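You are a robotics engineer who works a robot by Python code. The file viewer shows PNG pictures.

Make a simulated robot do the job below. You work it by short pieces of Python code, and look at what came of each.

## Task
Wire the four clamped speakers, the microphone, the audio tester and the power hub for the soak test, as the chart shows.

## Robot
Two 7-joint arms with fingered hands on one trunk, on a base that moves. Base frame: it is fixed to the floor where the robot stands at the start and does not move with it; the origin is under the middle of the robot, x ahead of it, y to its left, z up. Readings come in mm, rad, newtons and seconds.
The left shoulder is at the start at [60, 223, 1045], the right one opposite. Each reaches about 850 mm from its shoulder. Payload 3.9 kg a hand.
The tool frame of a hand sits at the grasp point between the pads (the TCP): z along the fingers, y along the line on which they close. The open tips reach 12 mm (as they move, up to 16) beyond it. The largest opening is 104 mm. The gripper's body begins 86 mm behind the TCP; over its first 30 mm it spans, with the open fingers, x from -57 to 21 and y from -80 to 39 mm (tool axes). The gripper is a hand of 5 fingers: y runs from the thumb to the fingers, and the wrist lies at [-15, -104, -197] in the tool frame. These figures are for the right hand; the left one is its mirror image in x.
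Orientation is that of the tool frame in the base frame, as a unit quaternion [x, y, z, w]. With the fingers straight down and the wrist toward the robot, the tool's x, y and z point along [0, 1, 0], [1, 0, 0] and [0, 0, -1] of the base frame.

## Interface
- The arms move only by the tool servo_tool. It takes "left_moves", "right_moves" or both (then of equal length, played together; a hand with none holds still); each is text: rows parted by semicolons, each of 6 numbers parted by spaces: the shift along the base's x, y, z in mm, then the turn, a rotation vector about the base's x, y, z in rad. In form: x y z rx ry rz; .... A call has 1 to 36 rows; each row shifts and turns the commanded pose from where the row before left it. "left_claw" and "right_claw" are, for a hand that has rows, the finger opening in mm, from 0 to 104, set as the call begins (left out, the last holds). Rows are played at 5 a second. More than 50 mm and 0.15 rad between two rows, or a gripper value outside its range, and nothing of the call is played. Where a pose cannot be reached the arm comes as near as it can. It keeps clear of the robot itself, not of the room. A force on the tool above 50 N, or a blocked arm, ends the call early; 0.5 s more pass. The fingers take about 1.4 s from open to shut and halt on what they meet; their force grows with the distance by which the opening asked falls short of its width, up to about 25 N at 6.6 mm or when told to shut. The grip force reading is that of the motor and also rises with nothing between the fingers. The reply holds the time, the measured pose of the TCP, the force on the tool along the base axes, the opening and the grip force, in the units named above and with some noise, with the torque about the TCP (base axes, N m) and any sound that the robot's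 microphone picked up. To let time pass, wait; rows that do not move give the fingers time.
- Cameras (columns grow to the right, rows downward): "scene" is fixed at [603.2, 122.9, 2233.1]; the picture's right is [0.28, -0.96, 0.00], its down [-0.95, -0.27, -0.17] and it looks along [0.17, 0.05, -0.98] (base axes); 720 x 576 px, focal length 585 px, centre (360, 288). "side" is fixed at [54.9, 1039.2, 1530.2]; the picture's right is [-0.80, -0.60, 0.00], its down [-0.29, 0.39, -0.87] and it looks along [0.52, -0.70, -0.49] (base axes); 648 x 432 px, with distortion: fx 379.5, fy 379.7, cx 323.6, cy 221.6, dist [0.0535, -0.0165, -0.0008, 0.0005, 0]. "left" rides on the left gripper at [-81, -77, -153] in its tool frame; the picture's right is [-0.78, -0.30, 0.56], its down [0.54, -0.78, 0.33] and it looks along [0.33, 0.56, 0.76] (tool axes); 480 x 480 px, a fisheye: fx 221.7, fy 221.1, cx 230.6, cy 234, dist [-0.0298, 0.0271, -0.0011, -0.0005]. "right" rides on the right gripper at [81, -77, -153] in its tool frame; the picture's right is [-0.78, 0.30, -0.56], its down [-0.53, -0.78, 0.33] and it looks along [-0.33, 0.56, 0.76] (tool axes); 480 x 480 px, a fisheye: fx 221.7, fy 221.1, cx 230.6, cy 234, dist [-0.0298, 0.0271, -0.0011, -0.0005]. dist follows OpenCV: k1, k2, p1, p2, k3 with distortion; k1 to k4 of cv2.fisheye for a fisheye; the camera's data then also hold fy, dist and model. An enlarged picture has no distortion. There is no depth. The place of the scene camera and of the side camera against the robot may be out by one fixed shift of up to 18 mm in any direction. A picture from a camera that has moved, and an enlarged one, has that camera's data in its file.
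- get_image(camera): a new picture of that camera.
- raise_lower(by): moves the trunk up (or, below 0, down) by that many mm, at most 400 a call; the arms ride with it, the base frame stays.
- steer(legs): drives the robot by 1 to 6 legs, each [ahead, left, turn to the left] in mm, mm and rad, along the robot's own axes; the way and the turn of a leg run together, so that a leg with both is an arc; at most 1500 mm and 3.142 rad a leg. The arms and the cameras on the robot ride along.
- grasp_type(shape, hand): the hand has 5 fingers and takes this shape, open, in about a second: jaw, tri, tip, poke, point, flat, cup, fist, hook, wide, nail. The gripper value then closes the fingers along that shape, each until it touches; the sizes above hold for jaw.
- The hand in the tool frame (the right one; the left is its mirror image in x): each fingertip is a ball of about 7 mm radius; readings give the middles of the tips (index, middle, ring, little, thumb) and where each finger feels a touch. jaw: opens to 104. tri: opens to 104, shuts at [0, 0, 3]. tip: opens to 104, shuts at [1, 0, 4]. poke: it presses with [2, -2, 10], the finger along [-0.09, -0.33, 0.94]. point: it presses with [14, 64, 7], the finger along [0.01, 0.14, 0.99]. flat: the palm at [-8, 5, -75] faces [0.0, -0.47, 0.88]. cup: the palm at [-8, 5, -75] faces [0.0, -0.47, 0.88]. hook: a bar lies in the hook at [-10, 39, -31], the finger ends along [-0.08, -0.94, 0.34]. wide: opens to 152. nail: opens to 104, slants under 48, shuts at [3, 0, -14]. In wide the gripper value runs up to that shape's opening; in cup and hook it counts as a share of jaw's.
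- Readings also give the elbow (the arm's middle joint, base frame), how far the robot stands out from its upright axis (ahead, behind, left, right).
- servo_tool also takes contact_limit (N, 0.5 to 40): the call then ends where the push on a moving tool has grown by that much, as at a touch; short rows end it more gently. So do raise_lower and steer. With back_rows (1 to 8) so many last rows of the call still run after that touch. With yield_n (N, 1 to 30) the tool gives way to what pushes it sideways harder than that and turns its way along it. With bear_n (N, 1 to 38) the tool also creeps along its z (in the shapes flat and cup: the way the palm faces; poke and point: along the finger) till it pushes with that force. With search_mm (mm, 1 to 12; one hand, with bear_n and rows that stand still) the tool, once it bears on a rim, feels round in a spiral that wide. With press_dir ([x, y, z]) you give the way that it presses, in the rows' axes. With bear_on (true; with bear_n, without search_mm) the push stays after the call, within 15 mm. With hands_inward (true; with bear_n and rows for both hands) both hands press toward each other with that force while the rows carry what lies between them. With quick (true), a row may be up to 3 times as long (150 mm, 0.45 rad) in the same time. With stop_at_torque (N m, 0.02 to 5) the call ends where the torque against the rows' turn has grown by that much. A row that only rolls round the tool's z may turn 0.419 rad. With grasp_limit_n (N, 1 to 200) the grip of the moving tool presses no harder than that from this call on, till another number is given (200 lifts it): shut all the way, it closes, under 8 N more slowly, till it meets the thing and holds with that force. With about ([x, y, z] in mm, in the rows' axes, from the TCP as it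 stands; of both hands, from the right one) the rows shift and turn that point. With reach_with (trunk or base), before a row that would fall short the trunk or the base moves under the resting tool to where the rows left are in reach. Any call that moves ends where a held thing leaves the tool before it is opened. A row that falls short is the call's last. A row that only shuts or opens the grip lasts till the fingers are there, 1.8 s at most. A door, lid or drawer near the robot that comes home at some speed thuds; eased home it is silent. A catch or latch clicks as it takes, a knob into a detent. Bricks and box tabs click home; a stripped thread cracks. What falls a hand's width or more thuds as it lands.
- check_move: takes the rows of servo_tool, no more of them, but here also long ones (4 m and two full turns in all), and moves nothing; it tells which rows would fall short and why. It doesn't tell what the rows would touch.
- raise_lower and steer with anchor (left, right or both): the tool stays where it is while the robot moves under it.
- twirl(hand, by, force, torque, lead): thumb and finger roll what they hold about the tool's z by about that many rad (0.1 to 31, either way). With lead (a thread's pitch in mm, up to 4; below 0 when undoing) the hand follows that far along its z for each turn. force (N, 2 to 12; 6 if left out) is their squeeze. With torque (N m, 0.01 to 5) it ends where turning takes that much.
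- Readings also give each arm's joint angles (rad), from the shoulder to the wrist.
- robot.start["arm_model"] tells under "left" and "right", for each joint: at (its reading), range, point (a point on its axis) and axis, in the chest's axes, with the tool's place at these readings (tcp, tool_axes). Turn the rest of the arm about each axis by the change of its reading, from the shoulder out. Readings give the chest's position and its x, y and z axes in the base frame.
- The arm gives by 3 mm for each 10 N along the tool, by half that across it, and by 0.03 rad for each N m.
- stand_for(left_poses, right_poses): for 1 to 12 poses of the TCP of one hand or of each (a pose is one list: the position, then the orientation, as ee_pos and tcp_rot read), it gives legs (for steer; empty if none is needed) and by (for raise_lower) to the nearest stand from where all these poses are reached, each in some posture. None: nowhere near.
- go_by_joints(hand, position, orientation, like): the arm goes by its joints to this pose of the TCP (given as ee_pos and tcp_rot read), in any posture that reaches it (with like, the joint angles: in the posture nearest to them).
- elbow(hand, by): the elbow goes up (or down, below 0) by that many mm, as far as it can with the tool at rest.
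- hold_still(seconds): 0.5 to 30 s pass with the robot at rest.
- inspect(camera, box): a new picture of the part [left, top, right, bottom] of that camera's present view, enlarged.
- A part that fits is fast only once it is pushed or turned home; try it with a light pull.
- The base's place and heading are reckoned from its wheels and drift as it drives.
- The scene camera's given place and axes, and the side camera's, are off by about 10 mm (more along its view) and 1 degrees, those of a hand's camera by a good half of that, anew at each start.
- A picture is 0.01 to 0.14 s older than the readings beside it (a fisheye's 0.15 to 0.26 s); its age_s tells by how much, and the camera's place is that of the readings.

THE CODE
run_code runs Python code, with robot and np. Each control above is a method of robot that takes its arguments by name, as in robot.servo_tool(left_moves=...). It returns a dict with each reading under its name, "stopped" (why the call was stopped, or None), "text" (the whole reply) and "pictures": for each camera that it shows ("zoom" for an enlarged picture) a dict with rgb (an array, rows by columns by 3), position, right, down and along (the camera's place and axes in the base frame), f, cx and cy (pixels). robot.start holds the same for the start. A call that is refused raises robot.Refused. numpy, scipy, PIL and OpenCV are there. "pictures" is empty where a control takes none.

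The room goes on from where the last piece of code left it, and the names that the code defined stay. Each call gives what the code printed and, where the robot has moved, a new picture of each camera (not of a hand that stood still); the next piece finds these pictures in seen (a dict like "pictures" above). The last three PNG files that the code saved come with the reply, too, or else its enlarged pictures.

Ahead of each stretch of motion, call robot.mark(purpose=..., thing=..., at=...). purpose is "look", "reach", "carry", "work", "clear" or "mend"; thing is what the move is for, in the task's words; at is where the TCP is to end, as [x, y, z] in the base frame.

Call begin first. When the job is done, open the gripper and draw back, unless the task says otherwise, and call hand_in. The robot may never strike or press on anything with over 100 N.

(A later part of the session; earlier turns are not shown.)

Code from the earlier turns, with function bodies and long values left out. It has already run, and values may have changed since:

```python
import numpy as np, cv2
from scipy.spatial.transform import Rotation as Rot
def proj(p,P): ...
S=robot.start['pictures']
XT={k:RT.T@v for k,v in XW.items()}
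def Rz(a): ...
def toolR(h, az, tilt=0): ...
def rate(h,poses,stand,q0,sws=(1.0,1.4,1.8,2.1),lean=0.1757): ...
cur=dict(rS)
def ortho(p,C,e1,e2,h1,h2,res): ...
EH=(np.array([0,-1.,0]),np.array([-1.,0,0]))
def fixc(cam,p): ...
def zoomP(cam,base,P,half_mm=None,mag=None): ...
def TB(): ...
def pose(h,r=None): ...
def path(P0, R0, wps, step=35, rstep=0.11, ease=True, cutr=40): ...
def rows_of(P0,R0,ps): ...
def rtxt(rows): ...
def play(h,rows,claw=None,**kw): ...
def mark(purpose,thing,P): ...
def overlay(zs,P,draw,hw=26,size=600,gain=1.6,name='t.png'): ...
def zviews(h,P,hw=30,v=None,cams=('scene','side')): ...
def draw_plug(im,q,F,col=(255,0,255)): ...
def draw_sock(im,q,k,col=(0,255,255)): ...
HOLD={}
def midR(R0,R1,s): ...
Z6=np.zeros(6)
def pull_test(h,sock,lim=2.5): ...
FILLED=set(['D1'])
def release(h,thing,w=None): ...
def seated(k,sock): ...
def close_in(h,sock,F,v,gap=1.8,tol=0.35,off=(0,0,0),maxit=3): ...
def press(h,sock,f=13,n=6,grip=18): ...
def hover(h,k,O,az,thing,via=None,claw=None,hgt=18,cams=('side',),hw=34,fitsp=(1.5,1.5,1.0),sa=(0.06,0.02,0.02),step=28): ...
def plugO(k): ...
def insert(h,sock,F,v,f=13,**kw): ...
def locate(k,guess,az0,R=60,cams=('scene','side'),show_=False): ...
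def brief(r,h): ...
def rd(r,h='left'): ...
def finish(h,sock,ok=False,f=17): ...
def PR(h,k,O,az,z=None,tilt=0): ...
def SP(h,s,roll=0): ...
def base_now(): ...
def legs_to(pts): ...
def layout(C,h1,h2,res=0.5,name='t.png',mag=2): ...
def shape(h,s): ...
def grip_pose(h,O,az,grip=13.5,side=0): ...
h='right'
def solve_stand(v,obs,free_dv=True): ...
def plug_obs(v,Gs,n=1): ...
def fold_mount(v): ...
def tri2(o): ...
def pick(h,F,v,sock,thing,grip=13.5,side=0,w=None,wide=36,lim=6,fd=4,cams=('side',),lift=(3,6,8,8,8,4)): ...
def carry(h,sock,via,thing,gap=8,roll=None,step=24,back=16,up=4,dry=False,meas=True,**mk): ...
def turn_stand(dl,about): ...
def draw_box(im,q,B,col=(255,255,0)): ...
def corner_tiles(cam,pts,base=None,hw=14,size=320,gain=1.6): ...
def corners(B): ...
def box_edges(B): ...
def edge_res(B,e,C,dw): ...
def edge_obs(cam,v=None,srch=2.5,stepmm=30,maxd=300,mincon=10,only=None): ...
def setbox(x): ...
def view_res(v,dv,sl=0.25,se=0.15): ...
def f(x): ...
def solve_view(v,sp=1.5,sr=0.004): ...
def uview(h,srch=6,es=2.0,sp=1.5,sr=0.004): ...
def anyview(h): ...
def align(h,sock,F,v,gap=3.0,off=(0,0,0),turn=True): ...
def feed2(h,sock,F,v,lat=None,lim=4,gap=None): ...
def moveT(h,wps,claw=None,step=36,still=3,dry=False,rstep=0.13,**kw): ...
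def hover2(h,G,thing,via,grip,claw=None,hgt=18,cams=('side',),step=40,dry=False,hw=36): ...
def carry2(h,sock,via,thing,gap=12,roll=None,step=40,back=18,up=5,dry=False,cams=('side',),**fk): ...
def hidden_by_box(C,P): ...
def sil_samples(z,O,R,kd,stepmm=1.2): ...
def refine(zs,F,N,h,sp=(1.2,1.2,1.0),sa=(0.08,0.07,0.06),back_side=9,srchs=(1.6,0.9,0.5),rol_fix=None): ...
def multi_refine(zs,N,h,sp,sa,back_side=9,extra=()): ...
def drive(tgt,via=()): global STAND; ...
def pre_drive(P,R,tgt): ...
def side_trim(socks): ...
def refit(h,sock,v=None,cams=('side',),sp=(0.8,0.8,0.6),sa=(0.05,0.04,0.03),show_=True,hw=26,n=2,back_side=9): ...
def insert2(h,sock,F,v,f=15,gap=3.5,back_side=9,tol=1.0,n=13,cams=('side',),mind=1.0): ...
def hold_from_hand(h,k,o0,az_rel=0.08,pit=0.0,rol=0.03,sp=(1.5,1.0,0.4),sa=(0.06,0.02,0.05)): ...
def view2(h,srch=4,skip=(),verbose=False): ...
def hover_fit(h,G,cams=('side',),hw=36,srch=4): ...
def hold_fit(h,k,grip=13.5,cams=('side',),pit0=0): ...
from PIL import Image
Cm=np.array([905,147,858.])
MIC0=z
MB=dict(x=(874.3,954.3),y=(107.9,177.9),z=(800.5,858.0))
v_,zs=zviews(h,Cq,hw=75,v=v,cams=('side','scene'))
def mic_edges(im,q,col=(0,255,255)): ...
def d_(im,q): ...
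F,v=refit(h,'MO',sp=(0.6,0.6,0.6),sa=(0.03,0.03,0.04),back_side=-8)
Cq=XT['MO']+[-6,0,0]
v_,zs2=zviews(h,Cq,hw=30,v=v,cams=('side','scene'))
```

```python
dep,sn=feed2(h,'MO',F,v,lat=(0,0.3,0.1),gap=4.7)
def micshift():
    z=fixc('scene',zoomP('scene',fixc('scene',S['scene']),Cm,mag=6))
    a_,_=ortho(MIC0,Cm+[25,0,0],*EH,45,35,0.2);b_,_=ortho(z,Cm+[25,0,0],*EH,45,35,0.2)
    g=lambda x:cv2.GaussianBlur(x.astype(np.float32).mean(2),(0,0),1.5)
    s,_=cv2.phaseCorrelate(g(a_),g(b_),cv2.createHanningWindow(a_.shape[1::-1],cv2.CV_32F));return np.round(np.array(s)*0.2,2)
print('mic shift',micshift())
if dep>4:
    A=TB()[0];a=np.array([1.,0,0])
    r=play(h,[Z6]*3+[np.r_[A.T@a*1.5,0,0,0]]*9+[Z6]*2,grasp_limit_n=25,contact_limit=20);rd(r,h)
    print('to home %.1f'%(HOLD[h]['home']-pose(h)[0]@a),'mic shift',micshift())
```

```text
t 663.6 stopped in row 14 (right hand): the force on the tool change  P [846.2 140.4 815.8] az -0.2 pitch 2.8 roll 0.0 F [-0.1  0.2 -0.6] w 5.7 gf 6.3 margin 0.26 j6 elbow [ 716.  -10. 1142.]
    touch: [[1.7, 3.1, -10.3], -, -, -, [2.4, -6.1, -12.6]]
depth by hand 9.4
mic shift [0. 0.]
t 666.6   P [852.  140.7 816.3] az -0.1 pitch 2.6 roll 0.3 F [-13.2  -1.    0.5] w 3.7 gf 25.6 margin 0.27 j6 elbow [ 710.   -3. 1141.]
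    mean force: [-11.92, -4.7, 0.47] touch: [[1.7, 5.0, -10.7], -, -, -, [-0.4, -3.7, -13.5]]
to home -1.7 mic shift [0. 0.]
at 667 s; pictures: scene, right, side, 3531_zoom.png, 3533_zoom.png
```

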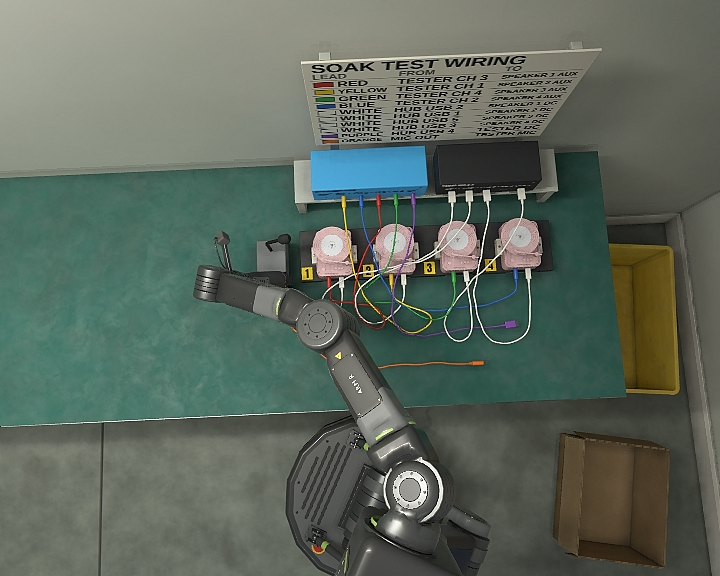

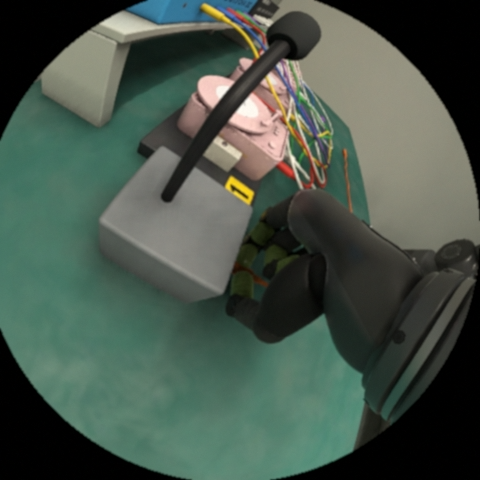

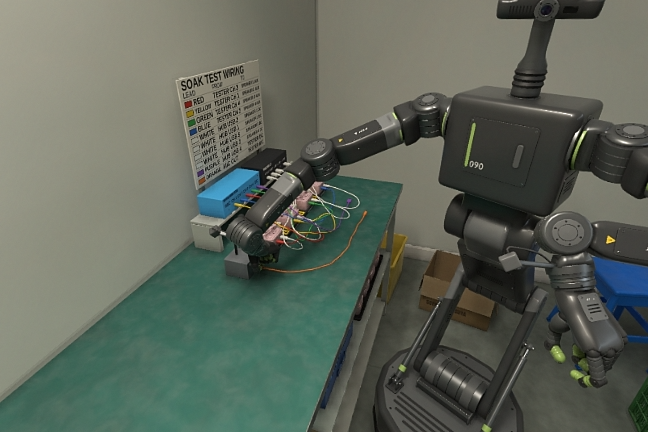

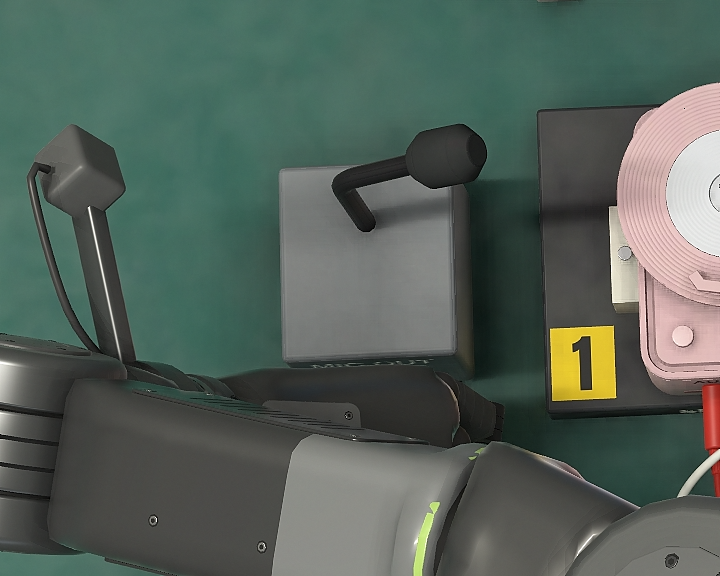

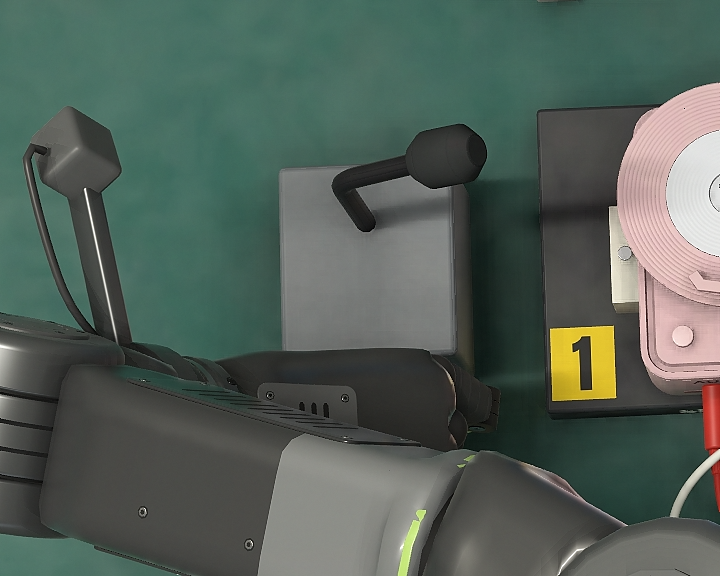

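```python
ok=press(h,'MO',19,n=7,grip=25)
print('mic shift',micshift(),ok)
if ok: d,f_=pull_test(h,'MO',1.5)
```

```text
t 668.2  heard: snap  P [857.9 141.6 816.1] az -0.0 pitch 2.8 roll 0.2 F [-17.2  -0.    0.6] w 3.9 gf 24.7 margin 0.28 j6 elbow [ 704.    3. 1140.]
    mean force: [-13.8, -4.77, 0.7] touch: [[1.9, 3.6, -11.4], -, -, -, [-1.1, -4.1, -12.6]]
to home -7.6
mic shift [0.   0.01] True
t 669.6   P [854.8 140.4 816.4] az -0.1 pitch 2.9 roll 0.2 F [4.8 4.1 0.3] w 3.6 gf 25.4 margin 0.27 j6 elbow [ 710.   -4. 1139.]
    mean force: [-0.54, 1.98, 0.21] touch: [[2.4, 4.4, -11.4], -, -, -, [2.2, -4.9, -13.0]]
pull: moved -3.1 force 4.8
at 670 s; pictures: scene, side, 3536_zoom.png
```

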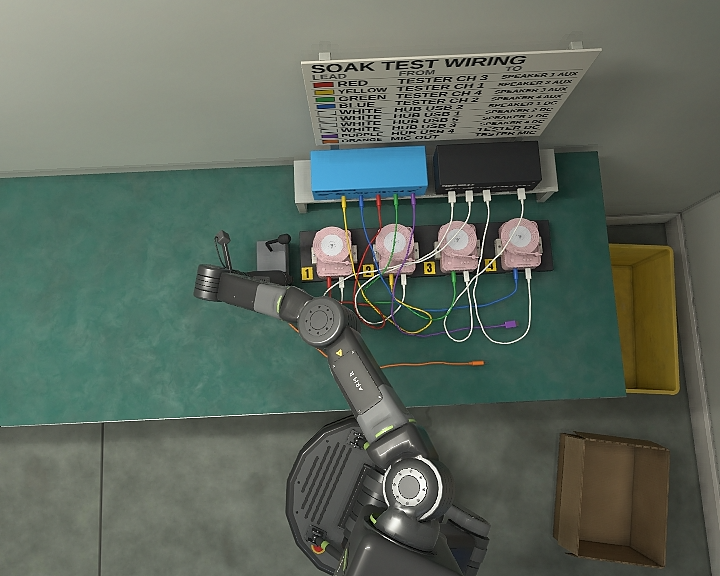

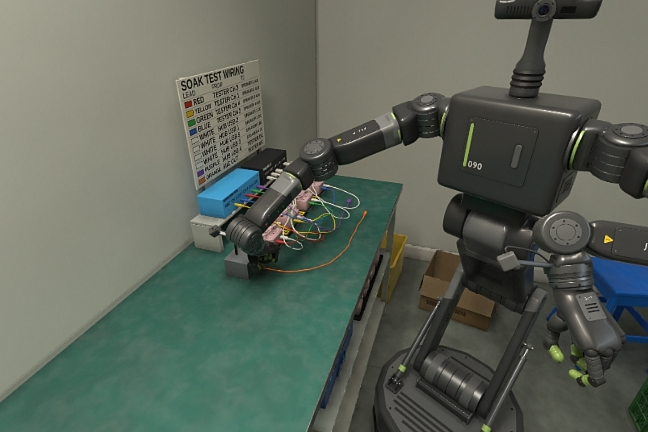

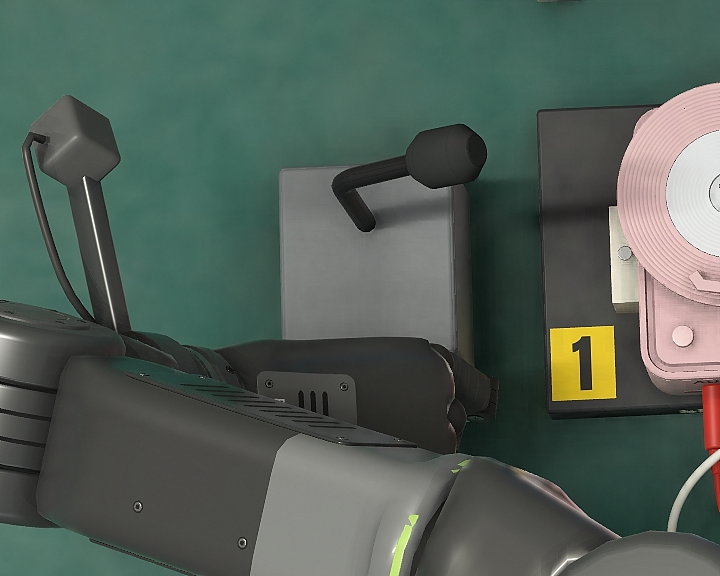

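```python
FILLED.add('MO')
Gp=locate('puR',(731,-442),np.radians(-88),show_=True);Image.open('t3.png').save('t2.png')
Go=locate('orR',(641,-354),np.radians(-90),show_=True)
print(base_now(), cur.keys())
layout((760,-170,805),420,190,0.6,name='t.png',mag=2)
```

```text
plug O [ 731.1 -439.5  805.2] tip [ 731.91 -448.43  805.06] az -84.8 pit -0.7 rol 1.0 score 94
 plug O [ 640.5 -353.8  805.4] tip [ 640.6  -367.44  805.42] az -89.7 pit -0.1 rol 0.0 score 62
[232.989 -49.684   1.1  ] dict_keys(['stopped', 'text', 'time_s', 'left_ee_pos', 'left_tcp_rot', 'left_force', 'left_wrist_torque', 'left_gripper_width', 'left_finger_force', 'left_shape', 'left_fingertips', 'left_joint angles', 'left_elbow', 'right_ee_pos', 'right_tcp_rot', 'right_force', 'right_wrist_torque', 'right_gripper_width', 'right_finger_force', 'right_shape', 'right_fingertips', 'right_joint angles', 'right_elbow', 'trunk travel left (down, up)', 'robot x, y, heading', 'stands out', 'chest position', 'chest axes', 'pictures', "left joints allow a turn about the tool's z of", 'stopped in row 8 (left hand)', 'left_mean force', 'left_touch', 'right_mean force', 'stopped in row 4 (left hand)', 'left_still pressing with', 'stopped in row 12 (left hand)', 'heard', 'stopped in row 10 (left hand)', 'stopped in row 9 (left hand)', 'stopped in row 11 (left hand)', 'stopped in row 14 (left hand)', 'stopped in row 7 (left hand)', 'the left tool went since the first touch', "right joints allow a turn about the tool's z of", 'right_still pressing with', 'right_touch', 'stopped in row 5 (right hand)', 'stopped in row 9 (right hand)', 'stopped in row 10 (right hand)', 'stopped in row 8 (right hand)', 'stopped in row 11 (right hand)', 'stopped in row 13 (right hand)', 'stopped in row 15 (right hand)', 'stopped in row 14 (right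 hand)'])
at 670 s; pictures: t2.png, t3.png, t.png
```

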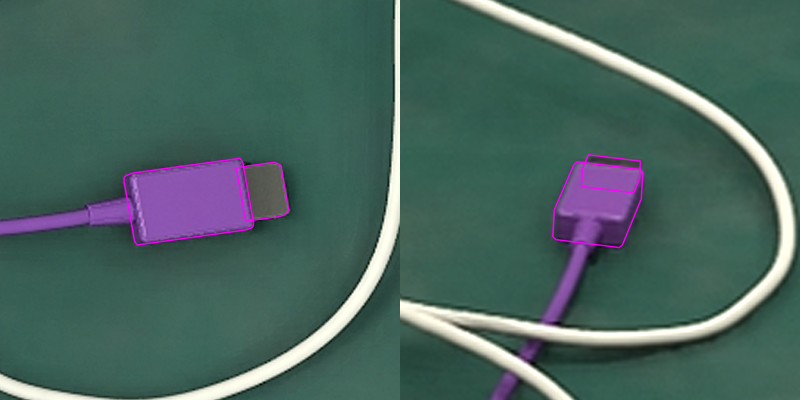

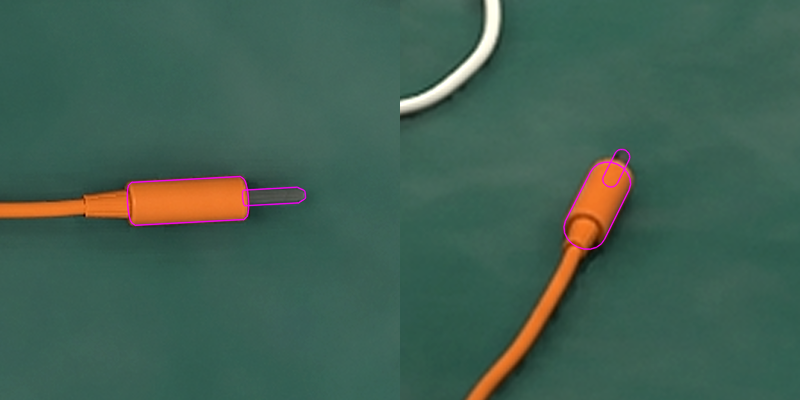

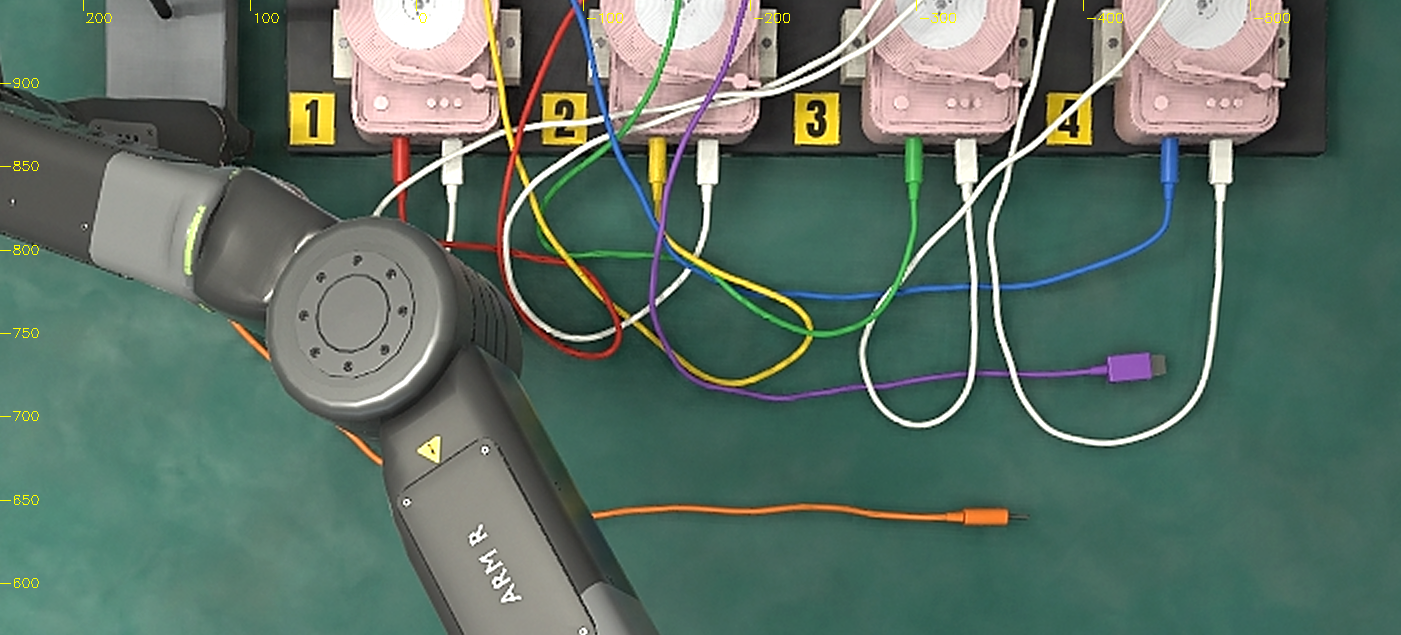

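```python
q0=np.array(cur['right_joint angles'])
Pp,Rpp=grip_pose(h,Gp['O'],Gp['az'],32.3);Po,Rpo=grip_pose(h,Go['O'],Go['az'],19.5)
def SPb(s,roll=0,back=36): 
    R=Rot.from_rotvec([roll,0,0]).as_matrix()@toolR(h,0,0);return (s,XT[s]+[-back,-5,-10],R)
poses=[('puR',Pp,Rpp),('puRhi',Pp+[0,0,110],Rpp),('orR',Po,Rpo),('orRhi',Po+[0,0,110],Rpo),SPb('U4'),('U4b',XT['U4']+[-75,-5,0],toolR(h,0,0)),SP(h,'MIC')]
print(rate(h,poses,(233,-50,1.1),q0))
print(q0.round(2),[j['range'] for j in robot.start['arm_model']['right']['joints']] if 'joints' in robot.start['arm_model']['right'] else robot.start['arm_model']['right'].keys())
```

```text
[[-0.12   0.086  0.19   0.01 ]
 [-0.365 -0.102 -0.122  0.308]
 [-0.176  0.101  0.103 -0.091]
 [-0.396 -0.06  -0.163 -0.437]
 [ 0.037  0.402  0.265  0.427]
 [ 0.044  0.329  0.502  0.646]
 [-1.    -1.    -1.    -1.   ]]
[ 1.15  0.66 -1.58  0.75 -1.87  1.74 -0.31] dict_keys(['at', 'range', 'point', 'axis', 'slides', 'tcp', 'tool_axes'])
at 670 s; pictures: none, as the robot has not moved
```

```python
import time
t0=time.time()
print(np.round(robot.start['arm_model']['right']['range'],2))
poses=[('puR',Pp,Rpp),('puRhi',Pp+[0,0,70],Rpp),('orR',Po,Rpo),('orRhi',Po+[0,0,70],Rpo),SPb('U4'),SP(h,'MIC')]
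for st in [(233,-50,1.1),(233,-50,0.8),(233,-20,0.9),(233,-100,1.1),(233,-150,1.1),(233,-150,0.9),(233,-200,1.1),(233,-200,0.9),(233,-200,0.6),(233,-260,1.0),(233,-260,0.7),(233,-320,0.9)]:
    m=rate(h,poses,st,q0,sws=(0.6,1.0,1.4,1.8,2.1))
    print(st,' '.join('%s %.2f(%d)'%(p[0],x.max(),x.argmax()) for p,x in zip(poses,m)))
print(time.time()-t0)
```

```text
[[-1.15  2.97]
 [-0.4   2.57]
 [-2.57  2.57]
 [ 0.03  2.51]
 [-2.86  2.86]
 [-2.01  2.01]
 [-3.    3.  ]]
(233, -50, 1.1) puR 0.19(3) puRhi 0.34(4) orR 0.10(3) orRhi -0.01(2) U4 0.43(4) MIC -1.00(0)
(233, -50, 0.8) puR 0.34(3) puRhi 0.37(4) orR 0.41(3) orRhi 0.48(4) U4 0.58(4) MIC -1.00(0)
(233, -20, 0.9) puR 0.32(3) puRhi 0.35(4) orR 0.22(3) orRhi 0.01(2) U4 0.69(4) MIC -1.00(0)
(233, -100, 1.1) puR 0.20(3) puRhi 0.38(4) orR 0.15(2) orRhi 0.05(2) U4 0.56(4) MIC -1.00(0)
(233, -150, 1.1) puR 0.24(3) puRhi 0.39(4) orR 0.21(2) orRhi 0.12(2) U4 0.58(4) MIC -1.00(0)
(233, -150, 0.9) puR 0.49(4) puRhi 0.48(4) orR 0.52(3) orRhi 0.55(4) U4 0.43(3) MIC -1.00(0)
(233, -200, 1.1) puR 0.30(3) puRhi 0.05(2) orR 0.29(2) orRhi 0.40(4) U4 0.54(4) MIC -1.00(0)
(233, -200, 0.9) puR 0.65(4) puRhi 0.59(4) orR 0.70(4) orRhi 0.54(4) U4 0.42(4) MIC -1.00(0)
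(233, -200, 0.6) puR 0.59(4) puRhi 0.36(3) orR 0.65(3) orRhi 0.58(3) U4 -1.00(0) MIC -1.00(0)
(233, -260, 1.0) puR 0.71(4) puRhi 0.65(4) orR 0.68(4) orRhi 0.52(4) U4 0.37(4) MIC -1.00(0)
(233, -260, 0.7) puR 0.58(4) puRhi 0.42(3) orR 0.72(3) orRhi 0.66(3) U4 0.39(4) MIC -1.00(0)
(233, -320, 0.9) puR 0.70(4) puRhi 0.49(3) orR 0.80(3) orRhi 0.64(3) U4 0.43(4) MIC -1.00(0)
3.483578681945801
at 670 s; pictures: none, as the robot has not moved
```

```python
out=[]
for Y in (-50,-25,0,25,50,80,120,170):
    for hd in (0.6,0.7,0.8,0.9,1.0,1.1,1.2):
        m=rate(h,poses,(235,Y,hd),q0,sws=(1.0,1.4,1.8,2.1,2.4))
        mx=m.max(1);out.append((mx.min(),Y,hd,mx.round(2),m.argmax(1)))
for o in sorted(out,key=lambda o:-o[0])[:12]: print(o)
print()
for o in out:
    if o[3][-1]>0: print(o[1:])
```

```text
(np.float64(0.12846518085240133), 0, 1.0, array([0.26, 0.37, 0.13, 0.42, 0.72, 0.32]), array([2, 4, 2, 4, 4, 3]))
(np.float64(0.12113939669157547), 25, 1.0, array([0.27, 0.33, 0.12, 0.38, 0.62, 0.4 ]), array([2, 3, 2, 4, 4, 3]))
(np.float64(0.09236268512230206), -25, 1.1, array([0.19, 0.33, 0.09, 0.31, 0.68, 0.37]), array([2, 4, 2, 4, 4, 3]))
(np.float64(0.08656674571558698), 0, 1.1, array([0.19, 0.3 , 0.09, 0.27, 0.5 , 0.39]), array([2, 3, 2, 4, 4, 3]))
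(np.float64(0.08521287155028912), -50, 1.2, array([0.14, 0.29, 0.09, 0.2 , 0.53, 0.37]), array([2, 4, 1, 4, 4, 3]))
(np.float64(0.08355583358581287), 25, 1.1, array([0.2 , 0.29, 0.08, 0.24, 0.4 , 0.41]), array([2, 3, 2, 4, 1, 3]))
(np.float64(0.08313938138299459), 50, 1.1, array([0.22, 0.29, 0.08, 0.21, 0.32, 0.42]), array([2, 3, 2, 4, 1, 3]))
(np.float64(0.07307401034080563), -25, 1.2, array([0.14, 0.27, 0.07, 0.16, 0.43, 0.38]), array([2, 4, 1, 4, 4, 3]))
(np.float64(0.06665912954499831), 50, 1.2, array([0.18, 0.18, 0.07, 0.07, 0.41, 0.43]), array([2, 4, 1, 4, 1, 3]))
(np.float64(0.0659520722956497), 0, 1.2, array([0.15, 0.24, 0.07, 0.12, 0.42, 0.4 ]), array([2, 4, 1, 4, 2, 3]))
(np.float64(0.06381685572619666), 25, 1.2, array([0.16, 0.21, 0.06, 0.09, 0.4 , 0.42]), array([2, 4, 1, 4, 1, 3]))
(np.float64(0.04595127505982566), 50, 1.0, array([0.29, 0.31, 0.12, 0.35, 0.05, 0.41]), array([2, 3, 2, 4, 0, 3]))

(-50, 1.2, array([0.14, 0.29, 0.09, 0.2 , 0.53, 0.37]), array([2, 4, 1, 4, 4, 3]))
(-25, 1.1, array([0.19, 0.33, 0.09, 0.31, 0.68, 0.37]), array([2, 4, 2, 4, 4, 3]))
(-25, 1.2, array([0.14, 0.27, 0.07, 0.16, 0.43, 0.38]), array([2, 4, 1, 4, 4, 3]))
(0, 1.0, array([0.26, 0.37, 0.13, 0.42, 0.72, 0.32]), array([2, 4, 2, 4, 4, 3]))
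(0, 1.1, array([0.19, 0.3 , 0.09, 0.27, 0.5 , 0.39]), array([2, 3, 2, 4, 4, 3]))
(0, 1.2, array([0.15, 0.24, 0.07, 0.12, 0.42, 0.4 ]), array([2, 4, 1, 4, 2, 3]))
(25, 1.0, array([0.27, 0.33, 0.12, 0.38, 0.62, 0.4 ]), array([2, 3, 2, 4, 4, 3]))
(25, 1.1, array([0.2 , 0.29, 0.08, 0.24, 0.4 , 0.41]), array([2, 3, 2, 4, 1, 3]))
(25, 1.2, array([0.16, 0.21, 0.06, 0.09, 0.4 , 0.42]), array([2, 4, 1, 4, 1, 3]))
(50, 1.0, array([0.29, 0.31, 0.12, 0.35, 0.05, 0.41]), array([2, 3, 2, 4, 0, 3]))
(50, 1.1, array([0.22, 0.29, 0.08, 0.21, 0.32, 0.42]), array([2, 3, 2, 4, 1, 3]))
(50, 1.2, array([0.18, 0.18, 0.07, 0.07, 0.41, 0.43]), array([2, 4, 1, 4, 1, 3]))
(80, 0.9, array([ 0.32,  0.26,  0.17,  0.42, -1.  ,  0.43]), array([3, 4, 2, 4, 0, 3]))
(80, 1.0, array([ 0.32,  0.29,  0.12,  0.32, -1.  ,  0.43]), array([2, 3, 2, 4, 0, 3]))
(80, 1.1, array([ 0.26,  0.29,  0.09,  0.18, -1.  ,  0.44]), array([2, 3, 2, 4, 0, 3]))
(80, 1.2, array([ 0.22,  0.18,  0.08,  0.06, -1.  ,  0.36]), array([2, 3, 1, 4, 0, 3]))
(120, 0.8, array([ 0.42,  0.21,  0.25,  0.47, -1.  ,  0.3 ]), array([3, 2, 2, 4, 0, 3]))
(120, 0.9, array([ 0.43,  0.18,  0.17,  0.37, -1.  ,  0.46]), array([3, 3, 2, 4, 0, 3]))
(120, 1.0, array([ 0.34,  0.23,  0.12,  0.3 , -1.  ,  0.46]), array([3, 3, 2, 4, 0, 3]))
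(120, 1.1, array([ 0.36,  0.26,  0.1 ,  0.16, -1.  ,  0.42]), array([2, 3, 2, 4, 0, 3]))
(120, 1.2, array([-1.  ,  0.22,  0.1 , -0.03, -1.  ,  0.34]), array([0, 3, 1, 1, 0, 2]))
(170, 0.8, array([-1.  ,  0.23,  0.27,  0.38, -1.  ,  0.49]), array([0, 2, 2, 4, 0, 3]))
(170, 0.9, array([-1.  ,  0.25,  0.19,  0.3 , -1.  ,  0.49]), array([0, 2, 2, 3, 0, 3]))
(170, 1.0, array([-1.  ,  0.22,  0.15,  0.25, -1.  ,  0.46]), array([0, 2, 2, 4, 0, 3]))
(170, 1.1, array([-1.  , -1.  ,  0.13,  0.16, -1.  ,  0.37]), array([0, 0, 1, 4, 0, 2]))
(170, 1.2, array([-1.  , -1.  ,  0.16,  0.01, -1.  ,  0.68]), array([0, 0, 1, 1, 0, 4]))
at 670 s; pictures: none, as the robot has not moved
```

```python
R00=toolR(h,0,0)
def route(dyaw=0.0,dz=0):
    Rp_=Rz(dyaw)@Rpp;Ro_=Rz(dyaw)@Rpo
    U=XT['U4']+[-36,-5,-10];M=XT['MIC']+[-19,-3,-12]
    return [((790,-120,990),midR(R00,Rp_,0.35)),((740,-380,900),Rp_),(Pp+[0,0,dz],Rp_),(Pp+[0,0,45],Rp_),
            ((760,-400,930),midR(Rp_,R00,0.4)),((880,-410,975),R00),(U+[-30,0,0],R00),(U+[4,0,0],R00),(U+[0,0,25],R00),(U+[-50,0,55],R00),
            ((780,-370,960),midR(R00,Ro_,0.55)),(Po+[0,0,70],Ro_),(Po+[0,0,dz],Ro_),(Po+[0,0,45],Ro_),
            ((700,-250,930),midR(Ro_,R00,0.45)),((820,-60,985),R00),((900,0,975),R00),(M+[-30,0,0],R00),(M+[5,0,0],R00)]
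def chk_at(st,wps,pre=()):
    P0,R0=pose(h);W=list(pre)+[pre_drive(p,R,st) for p,R in wps];A=TB()[0];rows=[];p_,R_=P0,R0
    for p,R in W:
        rows.append(np.r_[A.T@(np.array(p)-p_),A.T@Rot.from_matrix(R@R_.T).as_rotvec()]);p_,R_=np.array(p,float),R
    return robot.check_move(right_moves=rtxt(rows))['text']
P0,R0=pose(h);pre=[(P0+[0,0,25],R0),(P0+[-50,0,110],R0)]
for st in [(235,10,0.97),(235,20,0.95),(235,30,0.95),(235,0,1.0),(235,40,0.92)]:
    for dy,dz in ((0,0),(-0.1,-5)):
        print(st,dy,chk_at(st,route(dy,dz),pre).split('\n')[0][:600])
```

```text
(235, 10, 0.97) 0 every row is in reach
(235, 10, 0.97) -0.1 every row is in reach
(235, 20, 0.95) 0 every row is in reach
(235, 20, 0.95) -0.1 every row is in reach
(235, 30, 0.95) 0 every row is in reach
(235, 30, 0.95) -0.1 every row is in reach
(235, 0, 1.0) 0 every row is in reach
(235, 0, 1.0) -0.1 every row is in reach
(235, 40, 0.92) 0 every row is in reach
(235, 40, 0.92) -0.1 every row is in reach
at 670 s; pictures: scene, side
```

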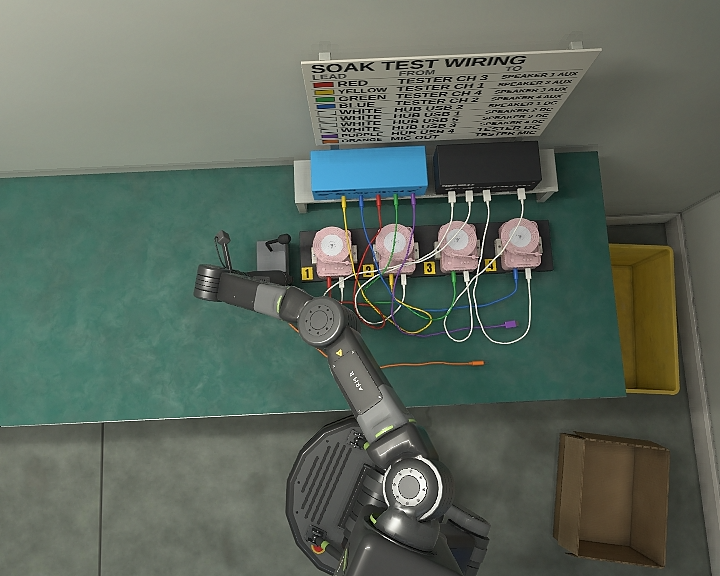

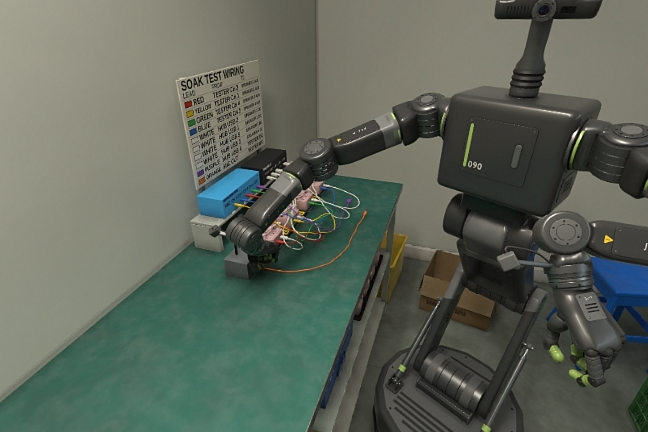

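```python
def route2(ex,dyaw=0):
    W=route(dyaw);W[7]=(W[7][0]+[ex,0,0],W[7][1]);W[-1]=(W[-1][0]+[ex,0,0],W[-1][1]);return W
for st in [tuple(base_now()),(235,0,1.0),(235,10,0.97),(235,20,0.97),(235,30,0.95),(235,25,1.0)]:
    for ex in (0,10,20,35):
        t=chk_at(st,route2(ex),pre).split('\n')[0]
        print(np.round(st,2),ex,t[:260])
        if 'every row' not in t: break
```

```text
[232.99 -49.68   1.1 ] 0 every row is in reach
[232.99 -49.68   1.1 ] 10 right hand would fall short: row 21 (row 21: the arm is stretched; short by 11.0 mm and 0.0 rad; the last pose is in reach with the trunk moved by -50.0 mm; with reach_with the robot looks for a place from which the rows are in reach)
[235.   0.   1.] 0 every row is in reach
[235.   0.   1.] 10 right hand would fall short: row 21 (row 21: the arm is stretched; short by 7.0 mm and 0.0 rad; the last pose is in reach with the trunk moved by -50.0 mm; with reach_with the robot looks for a place from which the rows are in reach)
[235.    10.     0.97] 0 every row is in reach
[235.    10.     0.97] 10 right hand would fall short: row 21 (row 21: the arm is stretched; short by 9.0 mm and 0.0 rad; the last pose is in reach with the trunk moved by -50.0 mm; with reach_with the robot looks for a place from which the rows are in reach)
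[235.    20.     0.97] 0 every row is in reach
[235.    20.     0.97] 10 right hand would fall short: row 21 (row 21: the arm is stretched; short by 5.0 mm and 0.0 rad; the last pose is in reach with the trunk moved by -50.0 mm; with reach_with the robot looks for a place from which the rows are in reach)
[235.    30.     0.95] 0 every row is in reach
[235.    30.     0.95] 10 right hand would fall short: row 21 (row 21: the arm is stretched; short by 6.0 mm and 0.0 rad; the last pose is in reach with the trunk moved by -50.0 mm; with reach_with the robot looks for a place from which the rows are in reach)
[235.  25.   1.] 0 every row is in reach
[235.  25.   1.] 10 every row is in reach
[235.  25.   1.] 20 right hand would fall short: row 21 (row 21: the arm is stretched; short by 7.0 mm and 0.0 rad; the last pose is in reach with the trunk moved by -50.0 mm; with reach_with the robot looks for a place from which the rows are in reach)
at 670 s; pictures: scene, side
```

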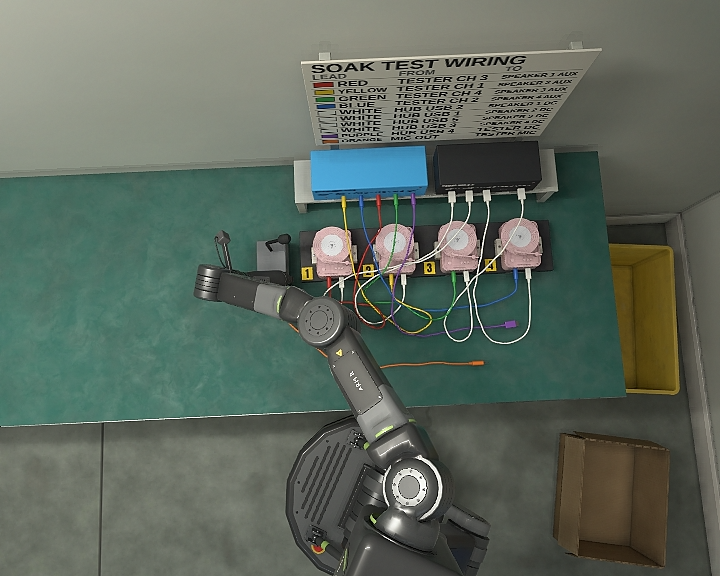

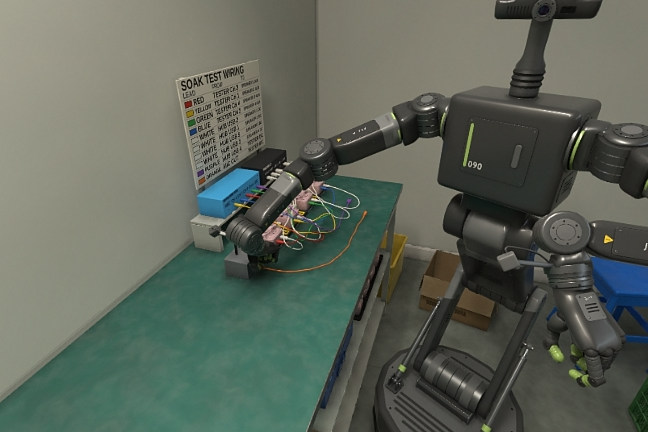

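```python
def spare(st,i):
    W=route(-0.05);W[i]=(W[i][0]+[60,0,0],W[i][1]);W=W[:i+1] if i>0 else W
    t=chk_at(st,W,pre).split('\n')[0]
    import re
    if 'every row' in t: return 60
    m=re.findall(r'row (\d+): ([^;]*); short by ([\d.]+)',t)
    return [(a,b[:20],round(60-float(c))) for a,b,c in m]
for st in [(235,25,1.0),(235,40,1.0),(235,25,1.05),(235,10,1.05),(235,45,1.03),(235,0,1.1),(235,20,1.1)]:
    print(st,'U4',spare(st,7),'MIC',spare(st,-1))
```

```text
(235, 25, 1.0) U4 [('10', 'the arm is stretched', 19)] MIC [('21', 'the arm is stretched', 13)]
(235, 40, 1.0) U4 [('10', 'the arm is stretched', 13)] MIC [('21', 'the arm is stretched', 17)]
(235, 25, 1.05) U4 [('10', 'the arm is stretched', 17)] MIC [('21', 'the arm is stretched', 19)]
(235, 10, 1.05) U4 [('10', 'the arm is stretched', 26)] MIC [('21', 'the arm is stretched', 16)]
(235, 45, 1.03) U4 [('10', 'joint 3 at its end (', 7)] MIC [('21', 'the arm is stretched', 23)]
(235, 0, 1.1) U4 [('10', 'the arm is stretched', 29)] MIC [('21', 'the arm is stretched', 19)]
(235, 20, 1.1) U4 [('10', 'joint 3 at its end (', 17)] MIC [('21', 'the arm is stretched', 27)]
at 670 s; pictures: scene, side
```

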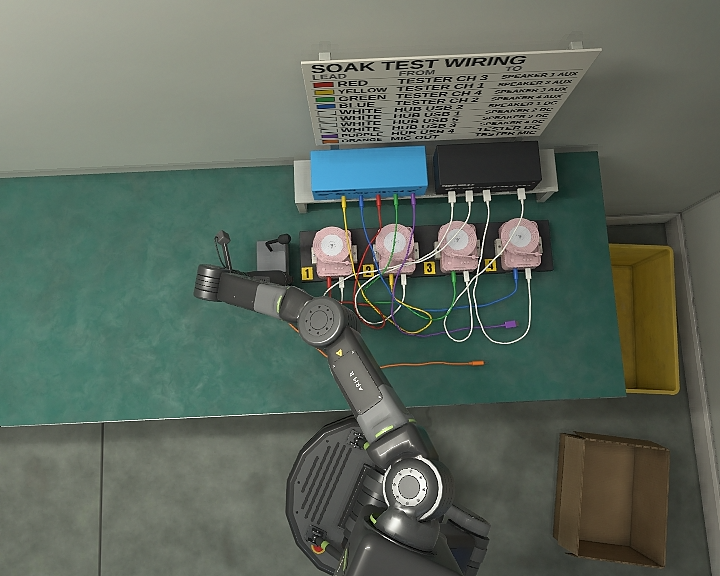

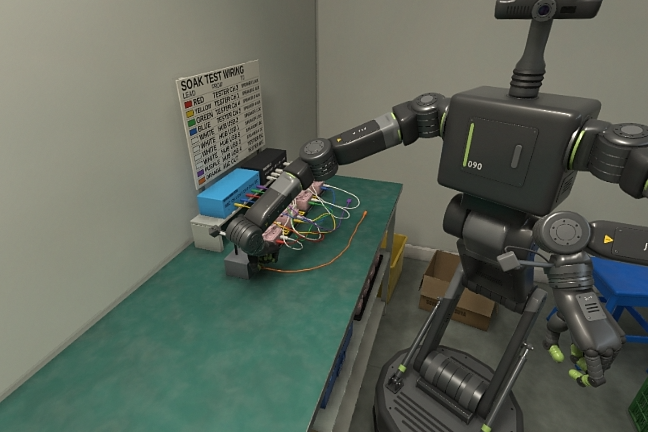

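```python
S5=(235,12,1.04)
Ph,Rh=pre_drive(Pp+[0,0,100],Rpp,S5)
P0,R0=pose(h)
wps=[(P0+[-1,0,24],R0),(P0+[-45,-5,110],midR(R0,Rh,0.03)),(np.array([790,-120,975.]),midR(R0,Rh,0.35)),(np.r_[Ph[:2]+[10,50],935],midR(R0,Rh,0.9)),(Ph,Rh)]
print(Ph)
rows=rows_of(P0,R0,path(P0,R0,wps,42,0.13,True,50))
t=robot.check_move(right_moves=rtxt(rows))['text'];print(len(rows),t[:300])
if 'every row' in t:
    r=release(h,'orange lead',w=16);rd(r,h)
    mark('reach','purple lead',Pp)
    r=moveT(h,wps,step=42,still=0);rd(r,h)
    if not r['stopped']:
        r=drive(S5);rd(r,h)
```

```text
[ 749.707 -435.934  892.7  ]
19 every row is in reach
right fingertips at the last pose, as now bent (base frame): [[844.0, -213.0, 907.0], [848.0, -197.0, 952.0], [843.0, -182.0, 958.0], [838.0, -170.0, 964.0], [859.0, -204.0, 909.0]]
t 670.5   P [852.2 138.9 816.5] az -0.1 pitch 2.8 roll 0.2 F [-0.5  0.5 -0.7] w 12.1 gf 0.0 margin 0.27 j6 elbow [ 709.  -10. 1139.]
19 rows every row is in reach
t 675.9   P [ 750.7 -435.1  893.5] az -81.5 pitch 0.3 roll -0.2 F [ 0.7 -0.7  0.1] w 16.5 gf 0.0 margin 0.40 j2 elbow [ 606. -420. 1268.]
drive None odometry says [233.325  12.567   1.038] taken [235.    12.     1.04]
at 678 s; pictures: scene, right, left, side
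```

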